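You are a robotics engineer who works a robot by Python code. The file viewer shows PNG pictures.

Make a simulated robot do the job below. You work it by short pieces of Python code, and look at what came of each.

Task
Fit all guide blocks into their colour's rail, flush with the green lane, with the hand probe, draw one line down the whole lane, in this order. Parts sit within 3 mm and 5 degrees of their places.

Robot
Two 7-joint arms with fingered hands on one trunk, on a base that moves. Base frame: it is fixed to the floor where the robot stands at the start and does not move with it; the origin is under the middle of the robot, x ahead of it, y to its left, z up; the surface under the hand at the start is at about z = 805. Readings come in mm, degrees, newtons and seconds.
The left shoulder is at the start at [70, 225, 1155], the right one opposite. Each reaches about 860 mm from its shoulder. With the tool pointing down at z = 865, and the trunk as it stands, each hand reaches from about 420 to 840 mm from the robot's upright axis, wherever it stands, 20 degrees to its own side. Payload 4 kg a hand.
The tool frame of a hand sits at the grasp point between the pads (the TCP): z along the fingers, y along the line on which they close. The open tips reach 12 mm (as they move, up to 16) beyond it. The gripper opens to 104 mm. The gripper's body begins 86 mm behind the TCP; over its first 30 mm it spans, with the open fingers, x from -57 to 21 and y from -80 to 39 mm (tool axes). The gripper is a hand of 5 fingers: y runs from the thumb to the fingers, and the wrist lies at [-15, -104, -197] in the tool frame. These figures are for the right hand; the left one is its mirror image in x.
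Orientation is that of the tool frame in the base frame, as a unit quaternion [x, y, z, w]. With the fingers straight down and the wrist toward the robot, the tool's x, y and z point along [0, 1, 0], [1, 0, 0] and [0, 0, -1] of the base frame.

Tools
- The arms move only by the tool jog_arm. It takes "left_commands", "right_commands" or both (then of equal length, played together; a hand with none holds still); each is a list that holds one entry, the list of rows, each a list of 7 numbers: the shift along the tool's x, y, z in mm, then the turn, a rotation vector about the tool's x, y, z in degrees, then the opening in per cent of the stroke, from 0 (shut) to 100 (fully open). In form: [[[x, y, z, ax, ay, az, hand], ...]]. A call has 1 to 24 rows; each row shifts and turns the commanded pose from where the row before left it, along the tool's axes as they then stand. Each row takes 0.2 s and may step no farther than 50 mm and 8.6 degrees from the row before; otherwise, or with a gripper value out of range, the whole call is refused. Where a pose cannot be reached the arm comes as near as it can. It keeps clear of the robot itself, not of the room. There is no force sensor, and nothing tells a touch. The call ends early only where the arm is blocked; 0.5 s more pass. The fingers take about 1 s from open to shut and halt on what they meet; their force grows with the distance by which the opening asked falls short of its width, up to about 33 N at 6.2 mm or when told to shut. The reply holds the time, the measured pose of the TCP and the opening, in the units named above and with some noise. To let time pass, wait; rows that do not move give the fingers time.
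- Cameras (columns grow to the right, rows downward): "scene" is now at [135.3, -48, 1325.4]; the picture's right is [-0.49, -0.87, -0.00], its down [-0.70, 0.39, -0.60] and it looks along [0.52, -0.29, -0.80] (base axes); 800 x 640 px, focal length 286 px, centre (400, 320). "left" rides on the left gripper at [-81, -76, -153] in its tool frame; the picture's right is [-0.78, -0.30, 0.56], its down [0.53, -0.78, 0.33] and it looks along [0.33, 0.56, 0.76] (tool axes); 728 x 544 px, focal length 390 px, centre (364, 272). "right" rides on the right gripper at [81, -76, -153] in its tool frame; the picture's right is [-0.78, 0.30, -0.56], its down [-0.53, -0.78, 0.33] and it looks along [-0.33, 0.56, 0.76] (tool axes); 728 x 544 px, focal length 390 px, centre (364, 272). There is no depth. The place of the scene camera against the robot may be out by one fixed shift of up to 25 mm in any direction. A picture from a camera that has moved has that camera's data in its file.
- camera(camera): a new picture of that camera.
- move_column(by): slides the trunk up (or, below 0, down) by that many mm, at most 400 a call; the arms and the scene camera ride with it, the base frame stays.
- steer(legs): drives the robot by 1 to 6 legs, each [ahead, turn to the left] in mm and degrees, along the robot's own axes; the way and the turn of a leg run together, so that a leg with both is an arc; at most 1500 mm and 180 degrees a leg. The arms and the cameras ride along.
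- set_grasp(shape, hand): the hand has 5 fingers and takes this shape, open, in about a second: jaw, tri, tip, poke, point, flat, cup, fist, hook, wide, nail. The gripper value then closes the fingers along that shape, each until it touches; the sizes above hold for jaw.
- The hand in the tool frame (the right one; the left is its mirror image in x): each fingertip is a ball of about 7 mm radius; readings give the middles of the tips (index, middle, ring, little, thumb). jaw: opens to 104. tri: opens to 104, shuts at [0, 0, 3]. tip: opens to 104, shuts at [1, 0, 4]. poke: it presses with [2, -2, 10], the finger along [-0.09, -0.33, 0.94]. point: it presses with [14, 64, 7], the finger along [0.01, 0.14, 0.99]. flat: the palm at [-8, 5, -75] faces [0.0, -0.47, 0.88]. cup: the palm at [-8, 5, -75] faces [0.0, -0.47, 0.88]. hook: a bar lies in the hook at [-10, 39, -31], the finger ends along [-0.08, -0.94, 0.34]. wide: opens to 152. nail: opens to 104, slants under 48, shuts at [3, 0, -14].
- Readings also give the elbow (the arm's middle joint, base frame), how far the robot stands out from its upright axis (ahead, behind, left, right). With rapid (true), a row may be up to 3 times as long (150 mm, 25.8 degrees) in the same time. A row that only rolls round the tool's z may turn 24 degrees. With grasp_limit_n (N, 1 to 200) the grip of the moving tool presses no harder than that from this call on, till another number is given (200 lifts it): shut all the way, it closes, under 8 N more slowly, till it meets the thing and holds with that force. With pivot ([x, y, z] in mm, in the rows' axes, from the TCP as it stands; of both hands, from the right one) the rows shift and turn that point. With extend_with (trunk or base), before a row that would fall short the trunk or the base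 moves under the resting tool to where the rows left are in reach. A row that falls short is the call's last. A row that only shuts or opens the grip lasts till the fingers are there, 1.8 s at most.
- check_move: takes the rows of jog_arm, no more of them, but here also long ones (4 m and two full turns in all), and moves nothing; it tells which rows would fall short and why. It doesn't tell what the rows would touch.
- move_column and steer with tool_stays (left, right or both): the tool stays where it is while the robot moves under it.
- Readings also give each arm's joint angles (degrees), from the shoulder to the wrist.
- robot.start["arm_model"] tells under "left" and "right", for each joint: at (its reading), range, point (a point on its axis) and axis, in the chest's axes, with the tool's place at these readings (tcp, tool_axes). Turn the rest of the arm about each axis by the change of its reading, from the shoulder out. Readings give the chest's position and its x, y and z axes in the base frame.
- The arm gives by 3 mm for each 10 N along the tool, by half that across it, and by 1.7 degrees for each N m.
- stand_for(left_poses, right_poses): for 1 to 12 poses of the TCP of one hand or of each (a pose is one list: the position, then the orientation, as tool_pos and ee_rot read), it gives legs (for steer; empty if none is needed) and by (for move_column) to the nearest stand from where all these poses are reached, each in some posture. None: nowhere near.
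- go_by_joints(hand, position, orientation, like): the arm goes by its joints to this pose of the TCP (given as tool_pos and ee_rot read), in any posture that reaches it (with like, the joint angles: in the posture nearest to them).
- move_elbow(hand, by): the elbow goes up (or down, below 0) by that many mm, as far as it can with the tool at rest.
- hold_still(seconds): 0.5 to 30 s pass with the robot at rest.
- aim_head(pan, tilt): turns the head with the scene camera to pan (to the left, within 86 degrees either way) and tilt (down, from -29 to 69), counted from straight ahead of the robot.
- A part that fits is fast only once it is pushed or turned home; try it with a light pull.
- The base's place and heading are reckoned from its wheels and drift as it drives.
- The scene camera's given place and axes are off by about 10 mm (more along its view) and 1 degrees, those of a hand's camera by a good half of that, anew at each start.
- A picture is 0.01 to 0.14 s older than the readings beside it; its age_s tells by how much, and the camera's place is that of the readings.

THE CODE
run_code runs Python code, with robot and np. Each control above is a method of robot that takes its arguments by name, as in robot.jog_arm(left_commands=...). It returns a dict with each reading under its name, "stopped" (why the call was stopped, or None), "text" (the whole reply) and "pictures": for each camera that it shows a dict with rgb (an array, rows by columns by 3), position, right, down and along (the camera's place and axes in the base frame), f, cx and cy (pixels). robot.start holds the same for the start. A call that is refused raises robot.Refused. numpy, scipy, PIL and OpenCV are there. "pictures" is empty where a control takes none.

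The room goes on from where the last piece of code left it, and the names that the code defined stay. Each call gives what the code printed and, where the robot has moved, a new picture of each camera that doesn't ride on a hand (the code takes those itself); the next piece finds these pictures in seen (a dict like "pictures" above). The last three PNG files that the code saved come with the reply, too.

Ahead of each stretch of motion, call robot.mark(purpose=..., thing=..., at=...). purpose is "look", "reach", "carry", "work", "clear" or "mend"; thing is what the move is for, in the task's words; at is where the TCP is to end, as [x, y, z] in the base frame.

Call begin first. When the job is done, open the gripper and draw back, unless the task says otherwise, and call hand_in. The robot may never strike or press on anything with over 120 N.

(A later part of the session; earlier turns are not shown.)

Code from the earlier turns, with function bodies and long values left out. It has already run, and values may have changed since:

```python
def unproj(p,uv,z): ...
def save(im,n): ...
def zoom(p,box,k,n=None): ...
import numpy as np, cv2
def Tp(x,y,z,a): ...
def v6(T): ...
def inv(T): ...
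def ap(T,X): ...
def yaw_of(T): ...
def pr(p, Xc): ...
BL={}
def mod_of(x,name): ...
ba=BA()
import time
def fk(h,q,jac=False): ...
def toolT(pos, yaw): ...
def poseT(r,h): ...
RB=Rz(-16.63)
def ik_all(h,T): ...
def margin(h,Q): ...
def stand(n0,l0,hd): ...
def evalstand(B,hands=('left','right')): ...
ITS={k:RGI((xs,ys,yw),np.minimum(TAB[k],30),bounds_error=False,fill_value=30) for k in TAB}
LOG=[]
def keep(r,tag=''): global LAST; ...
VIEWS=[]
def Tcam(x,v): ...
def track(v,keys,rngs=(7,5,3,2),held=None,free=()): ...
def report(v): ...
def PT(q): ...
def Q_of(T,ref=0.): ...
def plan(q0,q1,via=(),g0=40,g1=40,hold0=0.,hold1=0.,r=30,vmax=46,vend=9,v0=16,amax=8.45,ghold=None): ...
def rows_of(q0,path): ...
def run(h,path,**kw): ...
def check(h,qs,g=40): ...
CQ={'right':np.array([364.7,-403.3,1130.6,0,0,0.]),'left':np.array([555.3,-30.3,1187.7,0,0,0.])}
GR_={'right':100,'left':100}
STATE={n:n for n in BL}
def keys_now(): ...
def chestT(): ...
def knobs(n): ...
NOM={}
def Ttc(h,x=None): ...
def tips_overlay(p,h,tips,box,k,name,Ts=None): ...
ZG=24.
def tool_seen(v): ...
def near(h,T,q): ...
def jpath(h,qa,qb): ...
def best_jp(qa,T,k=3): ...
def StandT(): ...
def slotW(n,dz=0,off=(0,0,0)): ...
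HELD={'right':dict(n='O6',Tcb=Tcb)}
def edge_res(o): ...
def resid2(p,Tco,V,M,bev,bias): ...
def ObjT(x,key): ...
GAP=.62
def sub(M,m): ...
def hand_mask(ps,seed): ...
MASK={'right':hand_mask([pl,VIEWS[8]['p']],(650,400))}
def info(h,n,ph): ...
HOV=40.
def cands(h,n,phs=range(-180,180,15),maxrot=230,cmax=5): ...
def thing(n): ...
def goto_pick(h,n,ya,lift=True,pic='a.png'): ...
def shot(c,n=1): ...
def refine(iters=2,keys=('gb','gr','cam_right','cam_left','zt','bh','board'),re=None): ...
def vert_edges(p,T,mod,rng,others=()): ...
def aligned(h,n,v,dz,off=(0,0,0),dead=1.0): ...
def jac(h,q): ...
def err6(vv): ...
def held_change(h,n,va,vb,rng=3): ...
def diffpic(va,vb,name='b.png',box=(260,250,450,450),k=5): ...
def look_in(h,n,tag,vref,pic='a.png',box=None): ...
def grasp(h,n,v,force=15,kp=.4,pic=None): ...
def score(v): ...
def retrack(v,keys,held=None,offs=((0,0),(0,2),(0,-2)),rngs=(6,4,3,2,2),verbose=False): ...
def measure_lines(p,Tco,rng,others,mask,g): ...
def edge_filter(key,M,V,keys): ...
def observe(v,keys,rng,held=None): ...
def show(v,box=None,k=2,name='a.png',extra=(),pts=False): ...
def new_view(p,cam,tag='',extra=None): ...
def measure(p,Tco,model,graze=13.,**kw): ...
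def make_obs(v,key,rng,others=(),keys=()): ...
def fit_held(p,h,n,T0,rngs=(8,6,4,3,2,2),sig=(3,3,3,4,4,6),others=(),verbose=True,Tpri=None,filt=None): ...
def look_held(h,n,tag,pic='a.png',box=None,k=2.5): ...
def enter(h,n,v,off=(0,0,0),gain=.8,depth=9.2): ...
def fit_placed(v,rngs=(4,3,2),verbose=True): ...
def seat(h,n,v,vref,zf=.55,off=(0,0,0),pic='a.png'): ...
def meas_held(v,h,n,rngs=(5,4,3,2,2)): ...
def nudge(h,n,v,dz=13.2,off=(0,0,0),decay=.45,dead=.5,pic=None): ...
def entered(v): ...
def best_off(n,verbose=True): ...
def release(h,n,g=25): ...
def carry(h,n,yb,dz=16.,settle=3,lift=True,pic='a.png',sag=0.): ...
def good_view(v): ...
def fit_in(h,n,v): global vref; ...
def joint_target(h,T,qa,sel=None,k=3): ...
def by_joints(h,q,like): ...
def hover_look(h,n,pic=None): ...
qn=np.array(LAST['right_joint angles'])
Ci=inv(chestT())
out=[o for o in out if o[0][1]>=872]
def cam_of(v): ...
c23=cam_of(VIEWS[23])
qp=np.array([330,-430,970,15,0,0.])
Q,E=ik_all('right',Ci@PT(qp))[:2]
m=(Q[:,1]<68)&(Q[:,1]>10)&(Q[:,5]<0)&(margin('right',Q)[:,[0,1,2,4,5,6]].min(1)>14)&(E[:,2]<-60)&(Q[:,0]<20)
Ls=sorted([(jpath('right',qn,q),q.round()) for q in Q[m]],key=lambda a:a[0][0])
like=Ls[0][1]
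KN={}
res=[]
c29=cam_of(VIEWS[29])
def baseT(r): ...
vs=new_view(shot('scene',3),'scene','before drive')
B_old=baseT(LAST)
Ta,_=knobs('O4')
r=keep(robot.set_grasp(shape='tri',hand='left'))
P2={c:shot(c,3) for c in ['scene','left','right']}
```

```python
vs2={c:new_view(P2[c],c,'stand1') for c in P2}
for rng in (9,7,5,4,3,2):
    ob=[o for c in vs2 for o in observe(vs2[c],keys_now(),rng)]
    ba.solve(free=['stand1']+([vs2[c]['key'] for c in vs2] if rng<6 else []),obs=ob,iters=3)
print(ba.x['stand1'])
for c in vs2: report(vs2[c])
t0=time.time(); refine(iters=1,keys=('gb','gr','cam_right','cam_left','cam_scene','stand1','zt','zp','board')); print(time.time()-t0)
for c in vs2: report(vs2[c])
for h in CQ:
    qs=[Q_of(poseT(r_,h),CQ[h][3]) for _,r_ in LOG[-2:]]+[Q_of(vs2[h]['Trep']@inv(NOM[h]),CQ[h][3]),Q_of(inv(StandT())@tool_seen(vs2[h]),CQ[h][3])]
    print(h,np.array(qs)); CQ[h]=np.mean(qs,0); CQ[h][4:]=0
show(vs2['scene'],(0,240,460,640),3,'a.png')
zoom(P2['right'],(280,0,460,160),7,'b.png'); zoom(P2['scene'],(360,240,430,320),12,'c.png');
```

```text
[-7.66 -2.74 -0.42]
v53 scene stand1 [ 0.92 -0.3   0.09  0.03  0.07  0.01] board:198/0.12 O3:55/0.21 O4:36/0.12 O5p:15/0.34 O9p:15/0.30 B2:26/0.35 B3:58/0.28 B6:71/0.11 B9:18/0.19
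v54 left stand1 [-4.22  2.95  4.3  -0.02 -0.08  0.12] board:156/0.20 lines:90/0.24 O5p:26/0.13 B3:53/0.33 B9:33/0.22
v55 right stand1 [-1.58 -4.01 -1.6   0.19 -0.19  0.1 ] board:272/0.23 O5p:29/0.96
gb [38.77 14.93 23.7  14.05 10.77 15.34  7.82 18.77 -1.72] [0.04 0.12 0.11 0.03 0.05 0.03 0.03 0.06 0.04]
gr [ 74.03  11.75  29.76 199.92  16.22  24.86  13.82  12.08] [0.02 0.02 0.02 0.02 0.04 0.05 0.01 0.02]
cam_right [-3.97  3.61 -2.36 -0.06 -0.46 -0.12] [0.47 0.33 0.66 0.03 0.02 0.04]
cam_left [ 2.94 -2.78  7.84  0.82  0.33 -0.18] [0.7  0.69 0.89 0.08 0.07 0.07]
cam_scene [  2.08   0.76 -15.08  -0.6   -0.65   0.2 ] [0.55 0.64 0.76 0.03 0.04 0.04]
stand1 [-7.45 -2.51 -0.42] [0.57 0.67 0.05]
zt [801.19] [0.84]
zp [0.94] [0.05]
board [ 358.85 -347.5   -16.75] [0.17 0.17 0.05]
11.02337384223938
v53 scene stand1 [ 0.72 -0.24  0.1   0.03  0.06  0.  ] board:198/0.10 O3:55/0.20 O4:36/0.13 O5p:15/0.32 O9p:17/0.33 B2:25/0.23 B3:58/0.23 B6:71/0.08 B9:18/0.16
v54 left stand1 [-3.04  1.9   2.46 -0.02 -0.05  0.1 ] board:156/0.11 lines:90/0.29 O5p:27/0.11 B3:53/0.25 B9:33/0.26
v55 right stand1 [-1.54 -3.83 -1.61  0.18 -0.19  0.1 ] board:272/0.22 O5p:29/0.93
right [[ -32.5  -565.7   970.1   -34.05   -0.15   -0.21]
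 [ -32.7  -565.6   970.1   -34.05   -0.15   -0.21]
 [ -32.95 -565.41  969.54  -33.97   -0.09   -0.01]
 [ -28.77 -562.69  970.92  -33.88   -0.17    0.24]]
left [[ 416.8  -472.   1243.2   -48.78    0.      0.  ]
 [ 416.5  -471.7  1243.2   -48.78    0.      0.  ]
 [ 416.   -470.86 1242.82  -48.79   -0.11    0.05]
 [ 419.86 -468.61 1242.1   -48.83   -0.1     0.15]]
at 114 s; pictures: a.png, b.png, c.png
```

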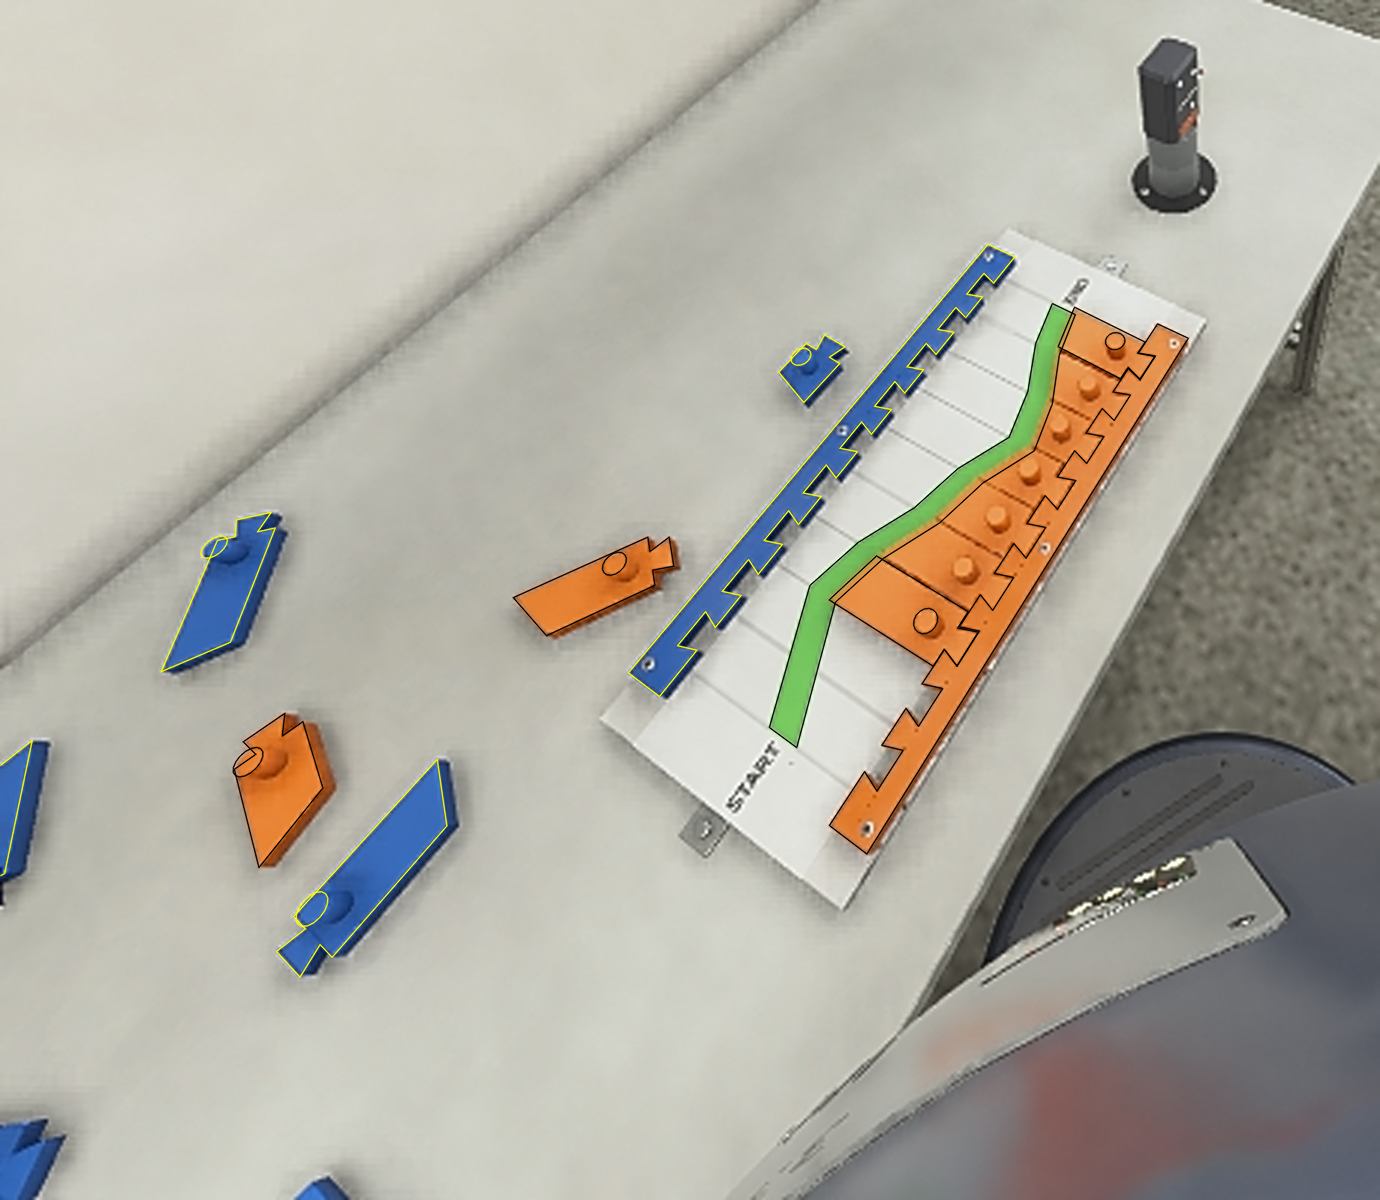

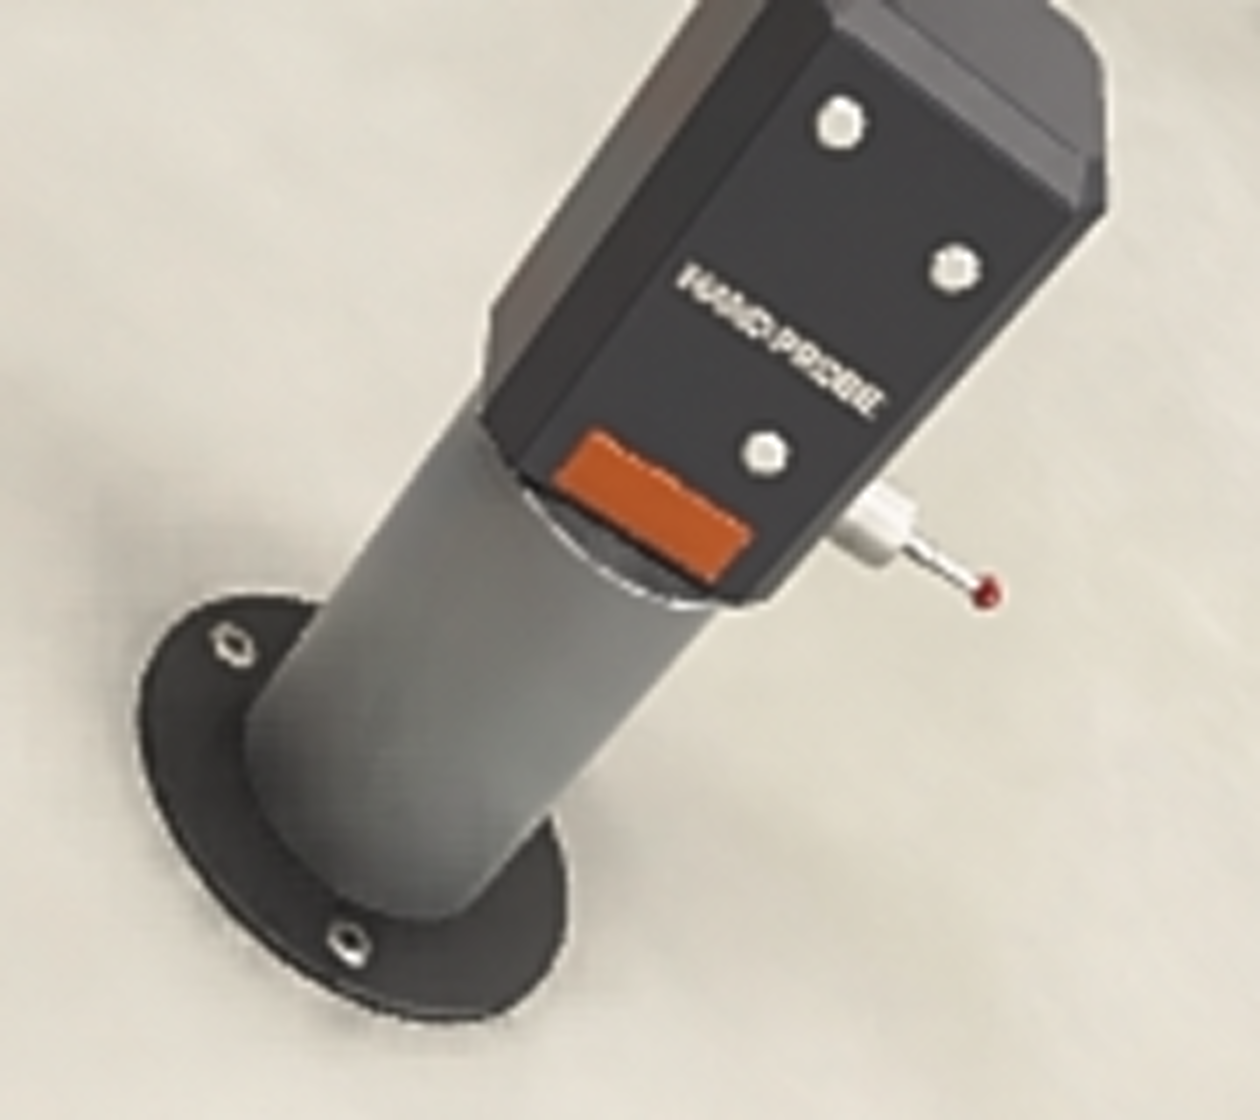

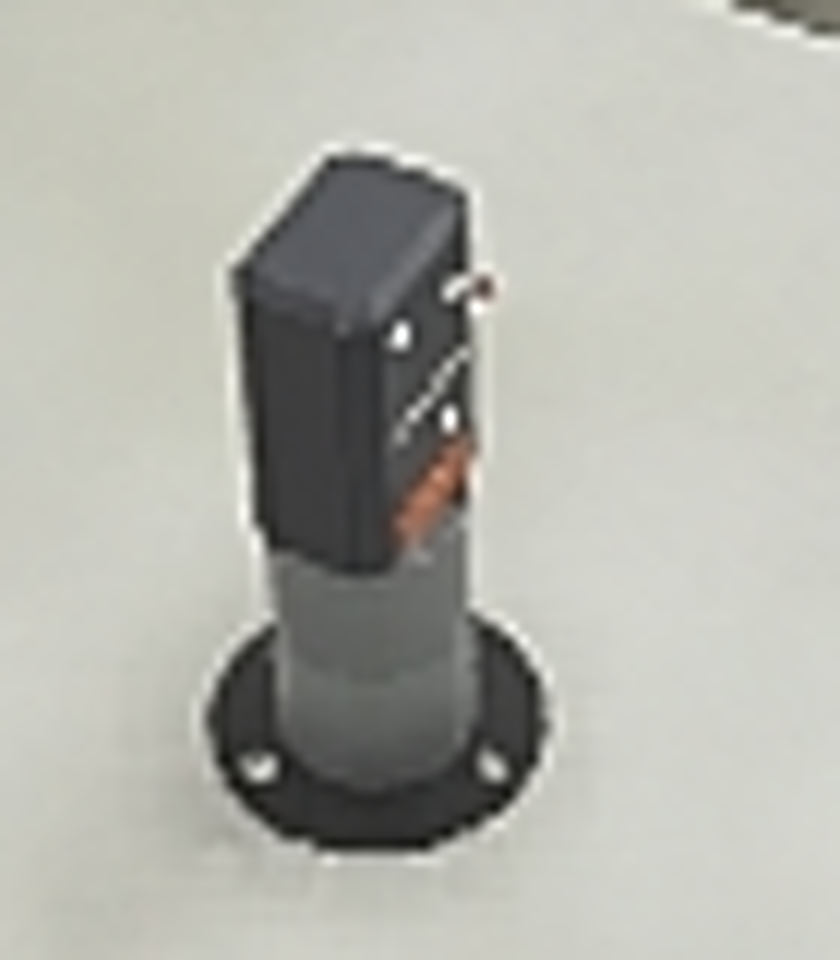

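```python
ba.pri[vs2['scene']['key']]=(np.zeros(6),np.array([15,15,15,.1,.1,.1]))
refine(iters=2,keys=('cam_right','cam_left','cam_scene','stand1','zt','zp','board'))
for c in vs2: report(vs2[c])
for h in CQ:
    qs=[Q_of(poseT(r_,h),CQ[h][3]) for _,r_ in LOG[-2:]]+[Q_of(vs2[h]['Trep']@inv(NOM[h]),CQ[h][3]),Q_of(inv(StandT())@tool_seen(vs2[h]),CQ[h][3])]
    CQ[h]=np.mean(qs,0); CQ[h][4:]=0; print(h,qs[-1],CQ[h])
tips_overlay(P2['left'],'left',LAST['left_fingertips'],(260,210,450,544),3,'a.png',[(Ttc('left'),(0,255,0))])
for n in ['O4','O3','B9']: print(n,BL[n]['i'],cands('left',n,maxrot=200,cmax=2.))
```

```text
cam_right [-3.74  3.51 -2.67 -0.06 -0.46 -0.13] [0.47 0.33 0.66 0.03 0.02 0.04]
cam_left [ 4.36 -3.78  6.17  0.8   0.3  -0.19] [0.72 0.7  0.91 0.08 0.07 0.07]
cam_scene [  1.26   0.78 -15.61  -0.61  -0.65   0.2 ] [0.58 0.67 0.77 0.04 0.05 0.05]
stand1 [ 0.18  1.52 -0.49] [1.13 1.09 0.08]
zt [801.62] [0.84]
zp [0.93] [0.05]
board [ 358.85 -347.41  -16.75] [0.17 0.17 0.05]
v53 scene stand1 [10.2  -2.82  1.46  0.   -0.01 -0.04] board:198/0.07 O3:55/0.18 O4:36/0.13 O5p:15/0.27 O9p:17/0.19 B2:26/0.23 B3:58/0.17 B6:71/0.09 B9:19/0.12
v54 left stand1 [ 0.65  0.19  0.17 -0.02  0.04  0.02] board:156/0.10 lines:90/0.37 O5p:27/0.17 B3:53/0.16 B9:33/0.19
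v55 right stand1 [-0.16 -0.44  0.08 -0.03 -0.02  0.01] board:281/0.28 O5p:30/0.19
right [ -32.58 -565.26  969.48  -33.99   -0.06   -0.  ] [ -32.68 -565.49  969.8   -34.02    0.      0.  ]
left [ 415.48 -470.89 1242.2   -48.81   -0.07    0.03] [ 416.2  -471.36 1242.85  -48.79    0.      0.  ]
O4 1 [(-165, 55, -1, 160, 1.8, 0.27), (-150, 70, 14, 175, 1.0, 0.29), (-135, 85, 29, 190, 0.8, 0.3), (-120, 100, 44, 205, 0.5, 0.32), (-105, 115, 59, 220, 0.3, 0.31), (-90, 130, 74, 235, 0.1, 0.26), (-75, 145, 89, 250, 0.0, 0.2), (-60, 160, 104, 265, 0.0, 0.2), (-45, 175, 119, 280, 0.0, 0.18), (-30, 190, 134, 295, 0.0, 0.19), (-15, 205, 149, 310, 0.0, 0.21), (0, 220, 164, 325, 0.0, 0.24), (15, 235, 179, 340, 0.0, 0.26), (30, 250, 194, 355, 0.0, 0.24), (60, -80, -136, 87, 0.7, 0.22), (75, -65, -121, 72, 1.9, 0.21)]
O3 0 [(-135, 191, 29, 402, 1.2, 0.31), (-120, 206, 44, 417, 0.5, 0.32), (-105, 221, 59, 432, 0.3, 0.3), (-90, 236, 74, 447, 0.1, 0.26), (-75, 251, 89, 462, 0.0, 0.2), (-30, -64, 134, 213, 0.0, 0.23), (-15, -49, 149, 198, 0.0, 0.23), (0, -34, 164, 213, 0.0, 0.24), (15, -19, 179, 228, 0.0, 0.24), (30, -4, 194, 243, 0.0, 0.23), (45, 11, 209, 258, 0.1, 0.25), (60, 26, 224, 273, 1.6, 0.24)]
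B9 2 [(15, -93, -1, 136, 0.3, 0.28), (30, -78, 14, 121, 0.3, 0.29), (45, -63, 29, 106, 0.3, 0.3), (60, -48, 44, 93, 0.3, 0.28), (75, -33, 59, 108, 0.3, 0.26), (90, -18, 74, 123, 0.2, 0.24), (105, -3, 89, 138, 0.1, 0.22), (120, 12, 104, 153, 0.1, 0.25), (135, 27, 119, 168, 0.2, 0.26), (150, 42, 134, 183, 1.6, 0.28)]
at 114 s; pictures: scene, a.png
```

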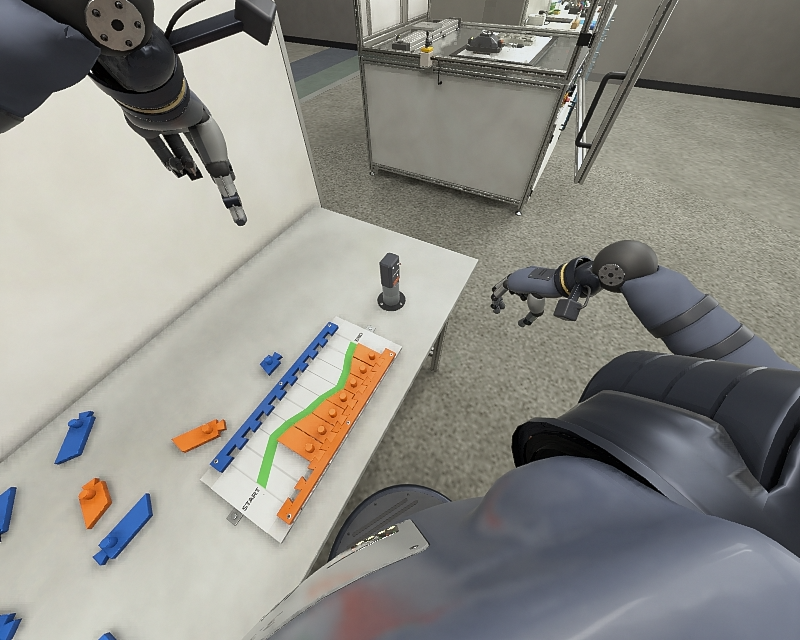

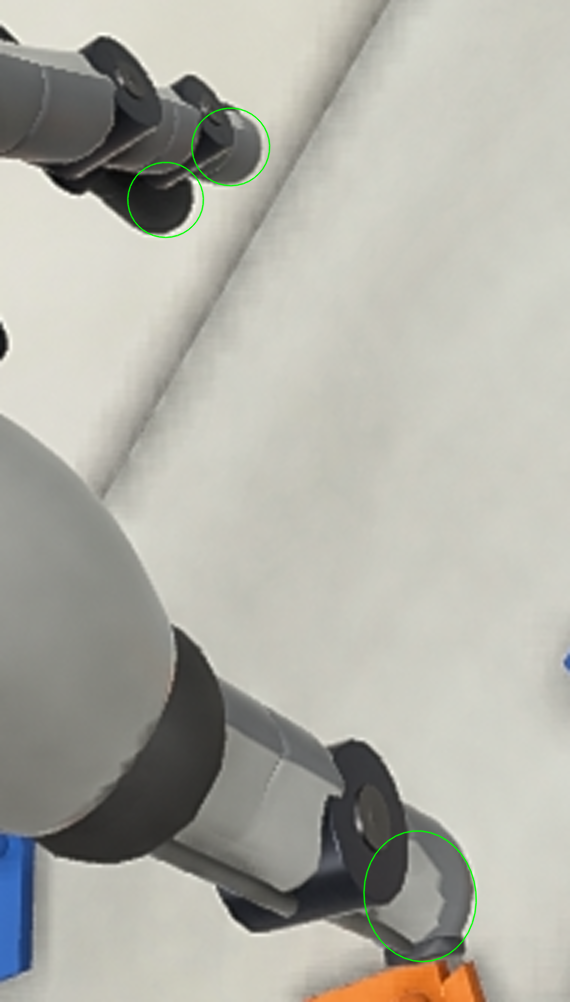

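```python
def jpath2(h,qa,qb):
    out=[]; X=[]; C=chestT()
    for t in np.linspace(0,1,21):
        T,J,Pn=fk(h,qa+(qb-qa)*t,True); T=C@T; X.append(T[:3,3]); pts=np.r_[ap(T,[[0,0,10],[0,65,10],[0,-65,10],[-81,-76,-153]]),ap(C,Pn[[3,5]])]; out.append(pts@RB)
    X=np.array(X); out=np.array(out); d=X[-1]-X[0]; t=np.clip((X-X[0])@d/(d@d),0,1); dev=np.linalg.norm(X-X[0]-t[:,None]*d,axis=1)
    return np.array([dev.max(),X[:,2].min(),out[:,:,0].max(),out[:,:4,2].min()]).round()
qn=np.array(LAST['left_joint angles']); Ci=inv(chestT()); print(qn)
for n,ya in (('O4',-110),('O4',-95),('B9',-108),('O3',-10)):
    Ta,Tb=knobs(n); print(n,ya)
    for dz in (HOV+10,140):
        Q,E=ik_all('left',Ci@toolT(Ta[:3,3]+[0,0,ZG+dz],ya))[:2]
        m=(Q[:,1]<70)&(Q[:,5]<0)&(margin('left',Q)[:,[0,1,2,4,5,6]].min(1)>12)&(E[:,2]<0)
        Ls=sorted([(jpath2('left',qn,q),q.round(),e.round()) for q,e in zip(Q[m],E[m])],key=lambda a:a[0][0])
        for a in Ls[:2]+Ls[-1:]: print('  ',dz,*a)
```

```text
[ 103.6   12.3  -76.9   90.2 -113.    97.3 -106.2]
O4 -110
   50.0 [134. 876. 747. 866.] [  77.   62. -109.  102.   97.  -27.  -32.] [237. 507. -46.]
   50.0 [140. 876. 738. 866.] [  87.   59. -123.  102.  104.  -22.  -35.] [252. 500. -20.]
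   50.0 [293. 876. 838. 866.] [  13.    5.   14.  102.   38. -102.  -63.] [ 164.  257. -315.]
   140 [147. 966. 757. 956.] [ 80.  68. -97. 110.  96. -41. -26.] [212. 522. -28.]
   140 [161. 966. 765. 956.] [ 64.  67. -78. 110.  92. -47. -26.] [203. 522. -59.]
   140 [272. 966. 810. 956.] [  19.   23.    2.  110.   57. -101.  -41.] [ 186.  355. -281.]
O4 -95
   50.0 [121. 876. 720. 866.] [ 62.  64. -92. 108.  68. -31.   2.] [211. 514. -75.]
   50.0 [121. 876. 707. 866.] [  75.   63. -109.  108.   67.  -25.    8.] [228. 512. -48.]
   50.0 [334. 876. 842. 866.] [  13.   -8.   24.  108.   22. -102.  -62.] [ 161.  186. -315.]
   140 [124. 966. 726. 956.] [ 78.  69. -96. 116.  77. -39.   3.] [202. 527. -30.]
   140 [133. 966. 736. 956.] [ 61.  69. -76. 116.  75. -46.   0.] [192. 526. -63.]
   140 [290. 966. 792. 956.] [  16.   16.    6.  116.   44. -102.  -32.] [ 174.  317. -300.]
B9 -108
   50.0 [162. 876. 729. 866.] [ 66.  33. -88.  81.  80. -40. -14.] [ 333.  389. -116.]
   50.0 [162. 876. 717. 866.] [ 72.  33. -97.  81.  85. -35. -13.] [343. 388. -93.]
   50.0 [309. 876. 812. 866.] [ 28. -10.   3.  81.  21. -89. -56.] [ 240.  167. -278.]
   140 [172. 966. 714. 956.] [ 82.  36. -97.  89.  88. -41.  -8.] [345. 404. -42.]
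   140 [173. 966. 703. 956.] [  88.   35. -106.   89.   94.  -36.   -8.] [350. 400. -15.]
   140 [326. 966. 788. 956.] [ 34.  -6.  -3.  89.  26. -99. -44.] [ 270.  190. -261.]
O3 -10
   50.0 [178. 876. 838. 866.] [  5.  68. -27. 110.  25. -68.  79.] [  99.  528. -129.]
   50.0 [188. 876. 845. 866.] [ -0.  63. -17. 110.  23. -71.  73.] [  88.  515. -158.]
   50.0 [394. 876. 912. 866.] [ 16. -10.  43. 110. -14. -78.  -9.] [ 176.  182. -310.]
   140 [216. 966. 858. 956.] [  1.  67.  -7. 118.  33. -82.  68.] [  92.  527. -133.]
   140 [228. 966. 864. 956.] [ -0.  60.  -2. 118.  30. -85.  62.] [  89.  512. -164.]
   140 [447. 966. 889. 956.] [ 26.  -9.  42. 118. -20. -93. -14.] [ 227.  188. -288.]
at 114 s; pictures: none, as the robot has not moved
```

```python
Ta,Tb=knobs('O4'); qa=np.r_[Ta[:2,3],Ta[2,3]+ZG+HOV+15,-108,0,0]
Q,E=ik_all('left',Ci@PT(qa))[:2]; m=(Q[:,1]<70)&(Q[:,5]<0)&(margin('left',Q)[:,[0,1,2,4,5,6]].min(1)>12)&(E[:,2]<0)
Ls=[(jpath2('left',qn,q),q.round(),e.round()) for q,e in zip(Q[m],E[m])]; Ls=[a for a in Ls if a[0][0]<182]; Ls.sort(key=lambda a:a[2][2]); print(Ls[0])
robot.mark(purpose='reach',thing=thing('O4'),at=[float(a) for a in qa[:3]-[0,0,HOV+15]])
by_joints('left',qa,Ls[0][1])
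v=hover_look('left','O4',pic='a.png')
refine(iters=1,keys=('cam_left','stand1','bias_left')); report(v)
print(cands('left','O4',[30],maxrot=100))
```

```text
(array([181., 881., 785., 871.]), array([ 32.,  58., -49., 103.,  78., -51., -30.]), array([ 180.,  496., -154.]))
by joints None 119.0 [563.1, -242.8, 881.1] [32.8, 58.4, -51.1, 103.6, 78.5, -50.0, -29.3]
v56 left hover O4 [ 0.42  1.03 -0.89  0.03 -0.06 -0.  ] board:411/0.27 lines:137/0.11 O1p:18/0.51 O4:167/0.29 O9p:138/0.37 B9:52/0.25
  tool err [-1.69  1.29  0.12]
cam_left [ 4.57 -3.67  5.9   0.82  0.27 -0.19] [0.67 0.65 0.86 0.06 0.06 0.07]
stand1 [ 0.35  1.93 -0.48] [0.9  0.91 0.07]
bias_left [-0.12  0.09  0.05  0.26 -0.67 -0.23  0.04 -0.06  0.14 -1.03 -0.2   0.    0.    0.   -0.8 ] [0.05 0.1  0.09 0.09 0.13 0.03 0.06 0.06 0.06 0.1  0.07 0.3  0.3  0.3  0.3 ]
v56 left hover O4 [ 0.08  0.43 -0.37 -0.   -0.04  0.  ] board:411/0.21 lines:137/0.11 O1p:18/0.45 O4:167/0.26 O9p:138/0.34 B9:52/0.25
[(30, -110, -166, 58, 0.0, 0.24)]
at 119 s; pictures: scene, a.png
```

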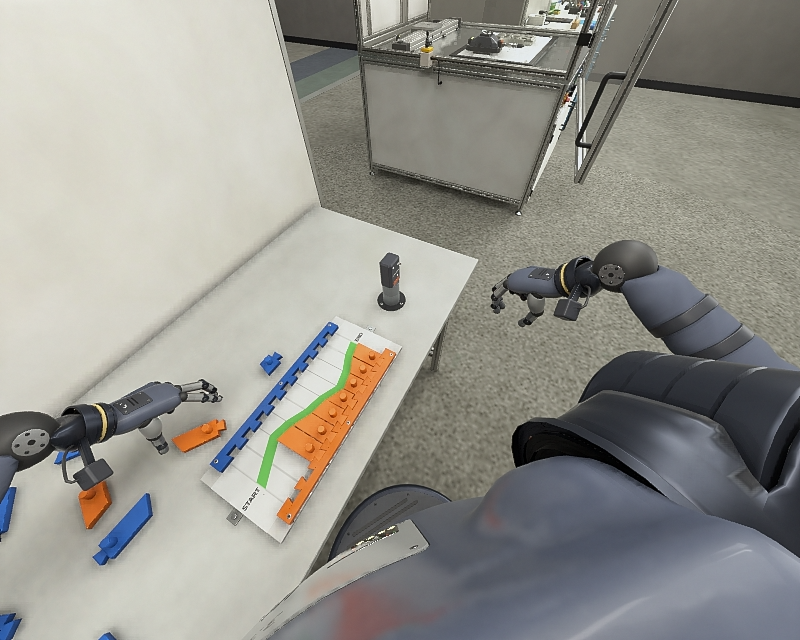

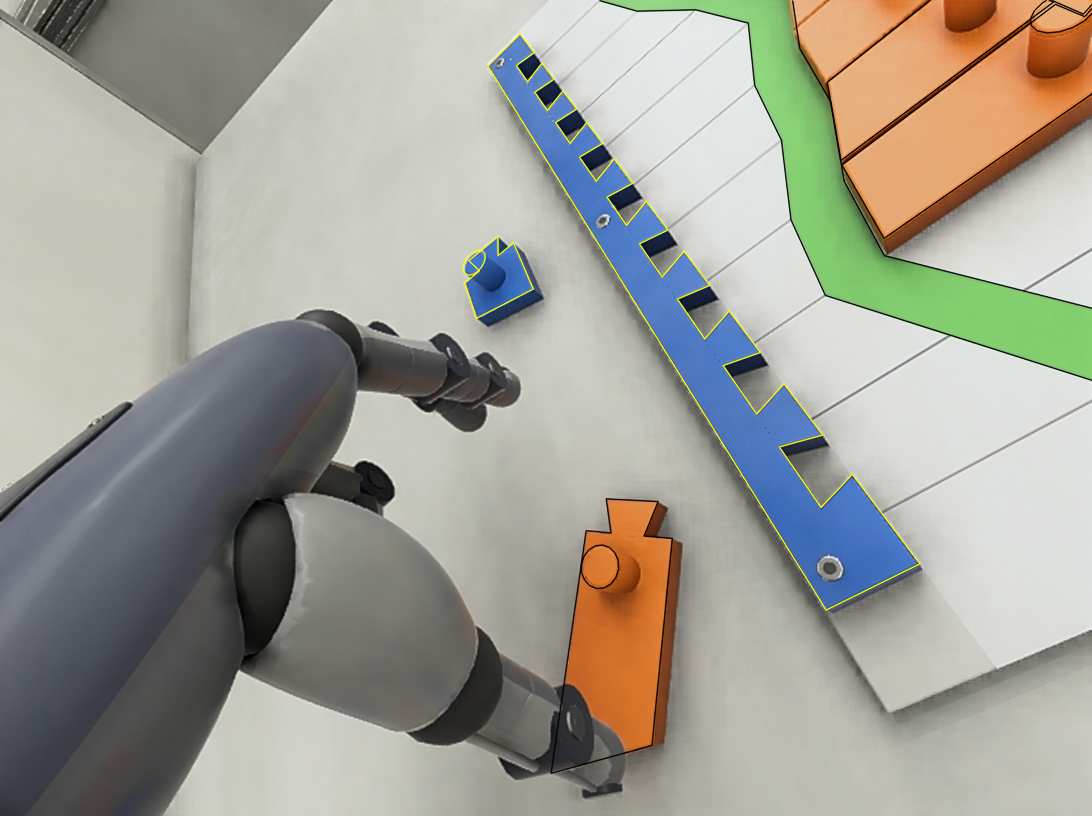

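```python
pL=P2['left']; uu,vv_=np.meshgrid(np.arange(728),np.arange(544)); dep=np.interp(uu,[0,200,300,364],[75,110,160,180])
Xc=np.stack([(uu+.5-364)/pL['f']*dep,(vv_+.5-272)/pL['f']*dep,dep],-1); Xt=ap(Ttc('left'),Xc)*[-1,1,1]; ur=pr(P2['right'],ap(inv(Ttc('right')),Xt)).astype(np.float32)
MASK['left']=cv2.remap(MASK['right'].astype(np.uint8),ur[...,0],ur[...,1],cv2.INTER_NEAREST,borderMode=cv2.BORDER_REPLICATE)>0
_plan=plan
def plan(q0,q1,**kw):
    if kw.get('g0',0)>60 and kw.get('g1',0)<=30: kw.update(vmax=11,v0=8)
    return _plan(q0,q1,**kw)
vg=grasp('left','O4',v,pic='b.png')
im=vg['p']['rgb'].copy(); im[MASK['left'],1]//=2; zoom(im,(100,150,500,500),2.5,'a.png');
```

```text
left rows 7 t 122.3 cmd [ 564.08 -243.97  825.61 -108.      0.      0.  ] err(tool) [-0.57 -0.52  0.51 -0.23  0.04 -0.05] gap 7.6 q [29, 54, -53, 96, 78, -45, -35] chest z 1270.0
  tips [[-8.5, 9.6, 3.5], [7.9, 10.1, 3.1], [-0.5, -12.7, 2.8]]
v57 left grasp O4 [-0.66 -1.46 -1.23 -0.05  0.03  0.07] board:394/0.32 lines:78/0.18 B9:68/0.24
  held n 312 res 0.12 inl 295 d [-0.11  0.42  0.01 -0.55 -0.04 -0.49] sd [0.1  0.12 0.17 0.29 0.2  0.12] maxe 1.3
  knob foot in tool [ 0.8   0.89 23.5 ] sz 0.19 tool err [-1.45  1.2  -0.46]
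at 122 s; pictures: scene, b.png, a.png
```

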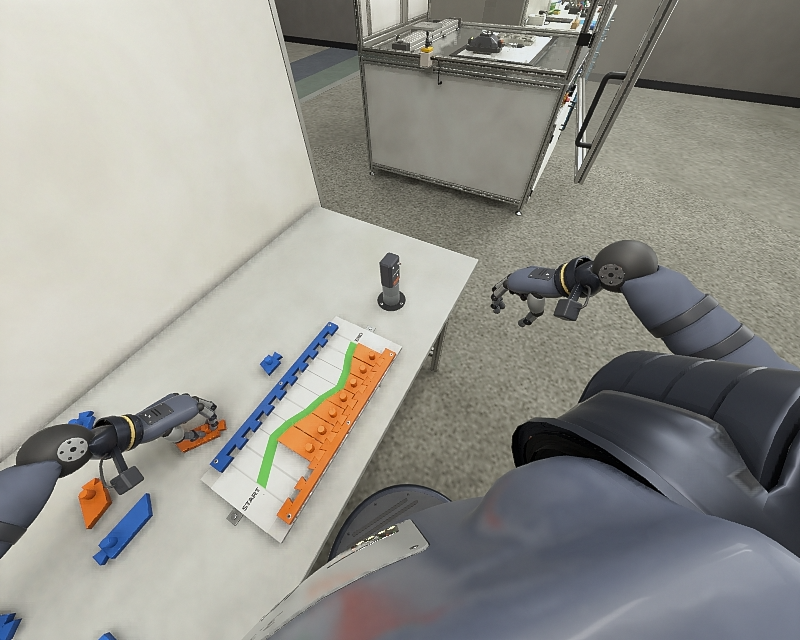

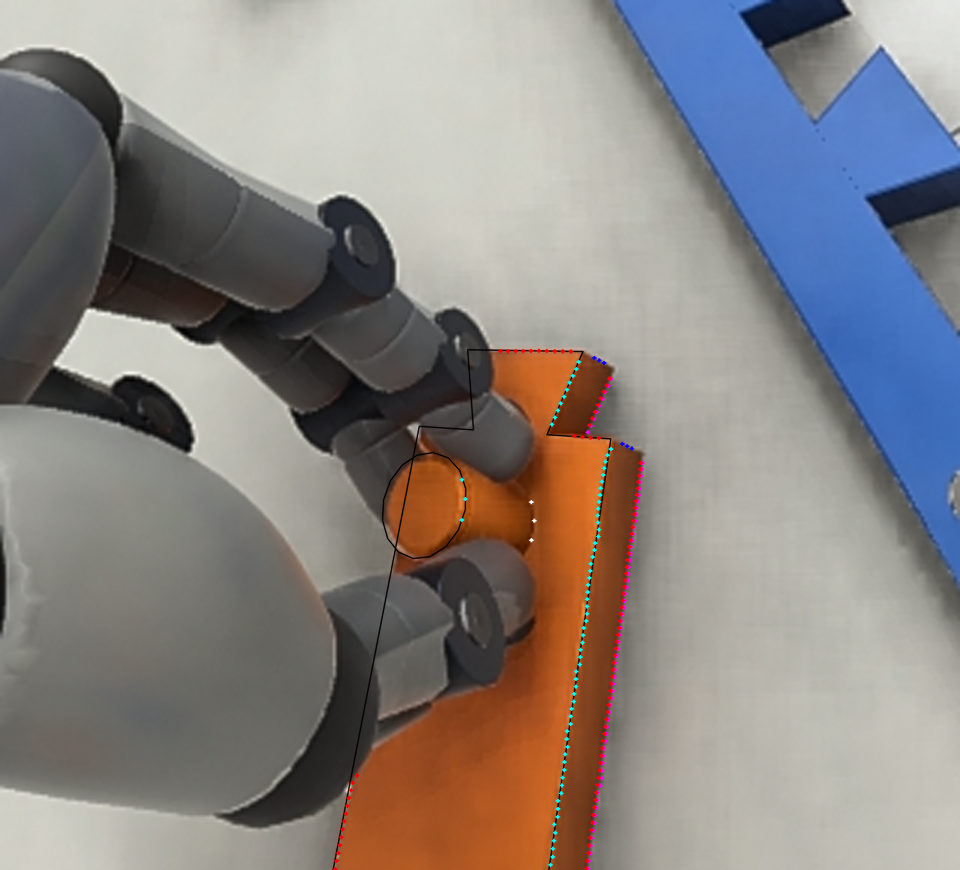

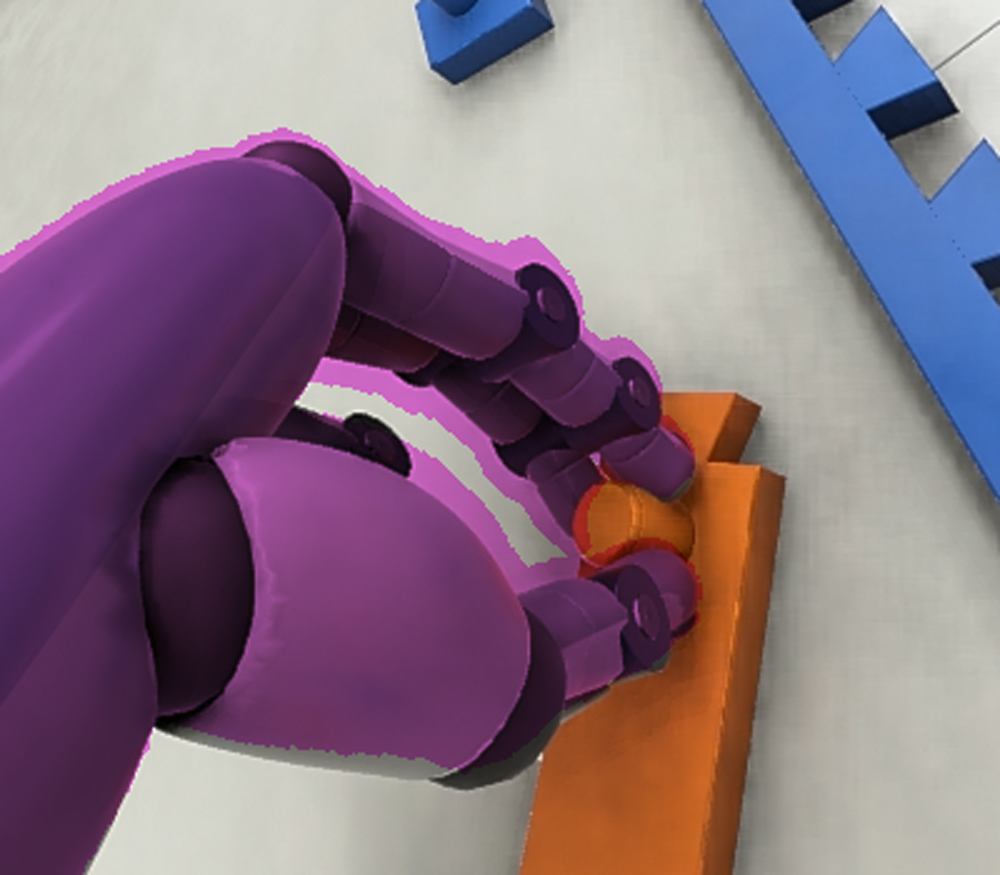

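```python
MASK['left']=MASK['left']|np.roll(MASK['left'],7,0)
_run=run
def run(h,path,**kw):
    if len(path)>4:
        t=robot.check_move(**{h+'_commands':[rows_of(CQ[h],path[:24])]})['text'].split('\n')[0]
        if not t.startswith('every'): raise RuntimeError('not moved: '+t)
    return _run(h,path,**kw)
v=carry('left','O4',-164,dz=19)
refine(iters=1,keys=('cam_left','stand1','bias_left','O9p')); report(v); meas_held(v,'left','O4'); v['e']=inv(slotW('O4',0,(-GAP,0,0)))@Tcam(ba.x,v)@v['Tcb']; print(v6(v['e']),err6(v))
```

```text
left rows 12 t 124.8 cmd [ 339.91 -213.82  853.32 -163.54    0.      0.  ] err(tool) [-0.76  0.73 -0.38 -0.23 -0.11  0.2 ] gap 7.7 q [33, 44, -65, 116, 78, -68, -58] chest z 1270.0
  elbow [549.0, 96.3, 1064.3]
  held n 177 res 0.12 inl 150 d [ 0.36 -0.02  0.29 -1.11  0.44  0.58] sd [0.13 0.18 0.25 0.44 0.29 0.17] maxe 1.1
v58 left over slot [-0.88 -0.85 -1.16  0.03  0.03  0.06] board:130/0.21 lines:62/0.17 O9p:13/0.16
  BLOCK off its place [ 2.53 -0.13 19.88 -1.85  0.31  0.23] tool err [-2.21  0.4   0.75  0.09  0.18 -0.34] view sd [0.18 0.25 0.17]
  placed O9p [ 0.19 -0.52  0.67]
cam_left [ 4.3  -4.05  5.62  0.8   0.29 -0.16] [0.61 0.58 0.79 0.06 0.05 0.06]
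stand1 [ 0.28  2.01 -0.49] [0.71 0.77 0.06]
bias_left [-0.1   0.03  0.03  0.24 -0.67 -0.22  0.03 -0.03  0.13 -1.05 -0.18  0.    0.    0.   -0.8 ] [0.04 0.1  0.08 0.09 0.13 0.03 0.05 0.05 0.06 0.09 0.05 0.3  0.3  0.3  0.3 ]
O9p [-0.43 -0.52  0.67] [0.06 0.06 0.07]
v58 left over slot [-0.6  -0.4  -0.82  0.02  0.03  0.04] board:130/0.20 lines:62/0.18 O9p:13/0.15
  held n 177 res 0.11 inl 150 d [ 0.35 -0.03  0.28 -1.06  0.43  0.57] sd [0.13 0.18 0.25 0.44 0.29 0.17] maxe 1.1
[ 2.54 -0.13 19.9  -1.82  0.33  0.22] [-1.93  0.34  0.17  0.1   0.19 -0.32]
at 125 s; pictures: scene, a.png
```

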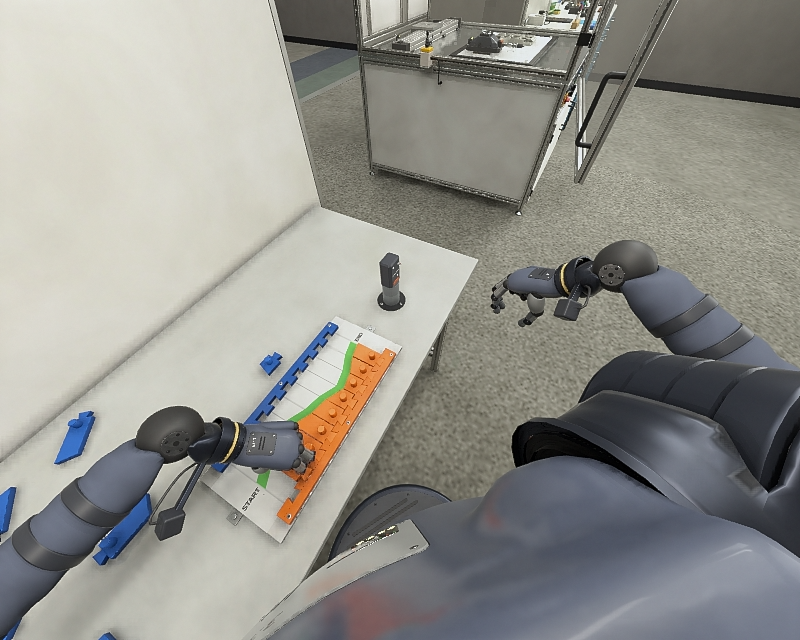

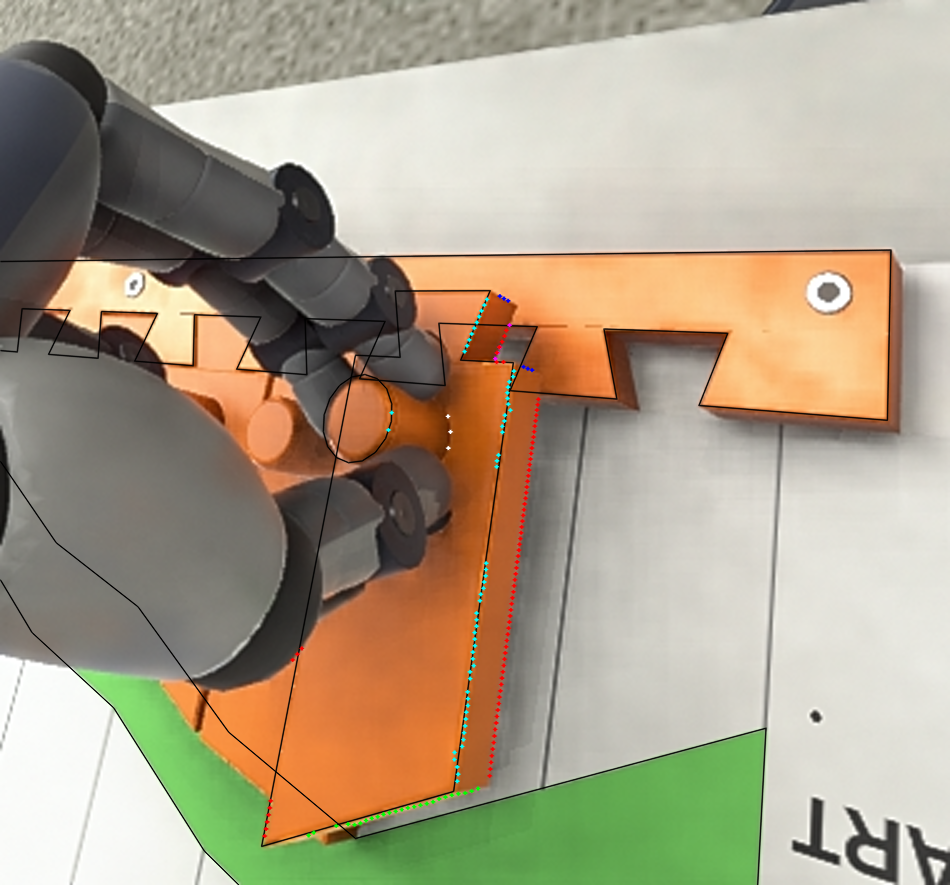

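```python
BIAS={'left':np.array([-1.3,.7]),'right':np.zeros(2)}
def nudge(h,n,v,dz=13.2,off=(0,0,0),decay=.45,dead=.5,pic=None):
    q0=CQ[h]; q1=aligned(h,n,v,dz,off,dead); q1[:2]+=decay*(err6(v)[:2]-BIAS[h]); print('  nudge',q1-q0)
    run(h,[(q1+[0,0,min(1.5,max(0,(q0[2]-q1[2])/3)),0,0,0],0),(q1,0)])
    return look_held(h,n,'at slot',pic=pic)
def look_in(h,n,tag,vref,pic='a.png',box=None):
    v=new_view(shot(h,2),h,tag,dict(cq=CQ[h].copy())); mod=mod_of(ba.x,n)
    track(v,keys_now(),(7,5,3,2,2),held=(Tcam(ba.x,v)@HELD[h]['Tcb'],mod))
    d,T=held_change(h,n,vref,v); v['Tcb']=T; HELD[h]['Tcb']=T; v['d']=d
    v['e']=e=inv(slotW(n,0,(-GAP,0,0)))@Tcam(ba.x,v)@T
    print(' ',v['key'],tag,'in-hand change',d,'\n  BLOCK off its place',v6(e),'tool err',err6(v)[:3])
    box=box or ((240,240,470,470) if h=='right' else (250,255,480,485))
    if pic: save(np.concatenate([zoom(v['p'],box,2.5),diffpic(vref,v,None,box,2.5)],1),pic)
    return v
v,ok=fit_in('left','O4',v); print(ok)
```

```text
aim y -0.15 turn 0.75 least margin 0.43 [(1, array([-0.43, -0.52,  0.67]))]
STOP: odd view
False
at 125 s; pictures: none, as the robot has not moved
```

```python
track(v,keys_now(),(2,),held=v['held']); v['e']=inv(slotW('O4',0,(-GAP,0,0)))@Tcam(ba.x,v)@v['Tcb']
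v,ok=fit_in('left','O4',v); print(ok)
```

```text
aim y -0.15 turn 0.75 least margin 0.43 [(1, array([-0.43, -0.52,  0.67]))]
  nudge [ 2.37 -0.16 -6.59  0.52 -0.75  1.2 ]
left rows 2 t 125.5 cmd [ 342.28 -213.98  846.74 -163.02   -0.75    1.2 ] err(tool) [ 0.44  1.17 -1.64 -0.08 -0.02 -0.17] gap 7.7 q [32, 44, -65, 116, 78, -66, -59] chest z 1270.0
  held n 205 res 0.13 inl 177 d [ 0.42  0.    0.27 -1.11  0.51  0.66] sd [0.12 0.18 0.25 0.43 0.27 0.16] maxe 1.0
v59 left at slot [ 0.12  0.43 -0.38 -0.04  0.06 -0.02] board:139/0.22 lines:46/0.07 O9p:12/0.17
  BLOCK off its place [-0.86  1.1  13.82 -0.35  0.56  1.26] tool err [-1.17 -0.74  0.72 -0.04  0.08  0.09] view sd [0.17 0.24 0.16]
  enter [-0.4   1.04 -1.38 -0.51  0.    0.  ]
left rows 3 t 126.5 cmd [ 341.88 -212.94  842.16 -163.53   -0.75    1.2 ] err(tool) [ 0.91  2.13 -0.69 -0.08 -0.01 -0.2 ] gap 7.6 q [32, 44, -65, 115, 78, -66, -60] chest z 1270.0
  tips [[-8.5, 9.6, 3.5], [8.0, 10.2, 4.4], [-0.1, -11.6, 2.0]]
  v60 entering in-hand change [-0.21 -0.04  0.25  0.3  -0.5  -0.18] 
  BLOCK off its place [ 0.15  0.13  8.89 -0.09  0.04  0.55] tool err [-1.52 -0.71 -0.03]
left rows 2 t 127.4 cmd [ 342.03 -212.77  833.83 -163.38   -0.75    1.2 ] err(tool) [-0.14  0.3  -0.87 -0.08 -0.01  0.1 ] gap 7.7 q [31, 44, -66, 114, 78, -65, -61] chest z 1270.1
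  v61 seated in-hand change [-0.06 -0.01  0.4   0.52 -0.81  0.34] 
  BLOCK off its place [ 0.05 -0.18  0.98  0.16 -0.18  1.05] tool err [-1.2  -0.43  0.19]
True
at 127 s; pictures: scene, a.png, b.png
```

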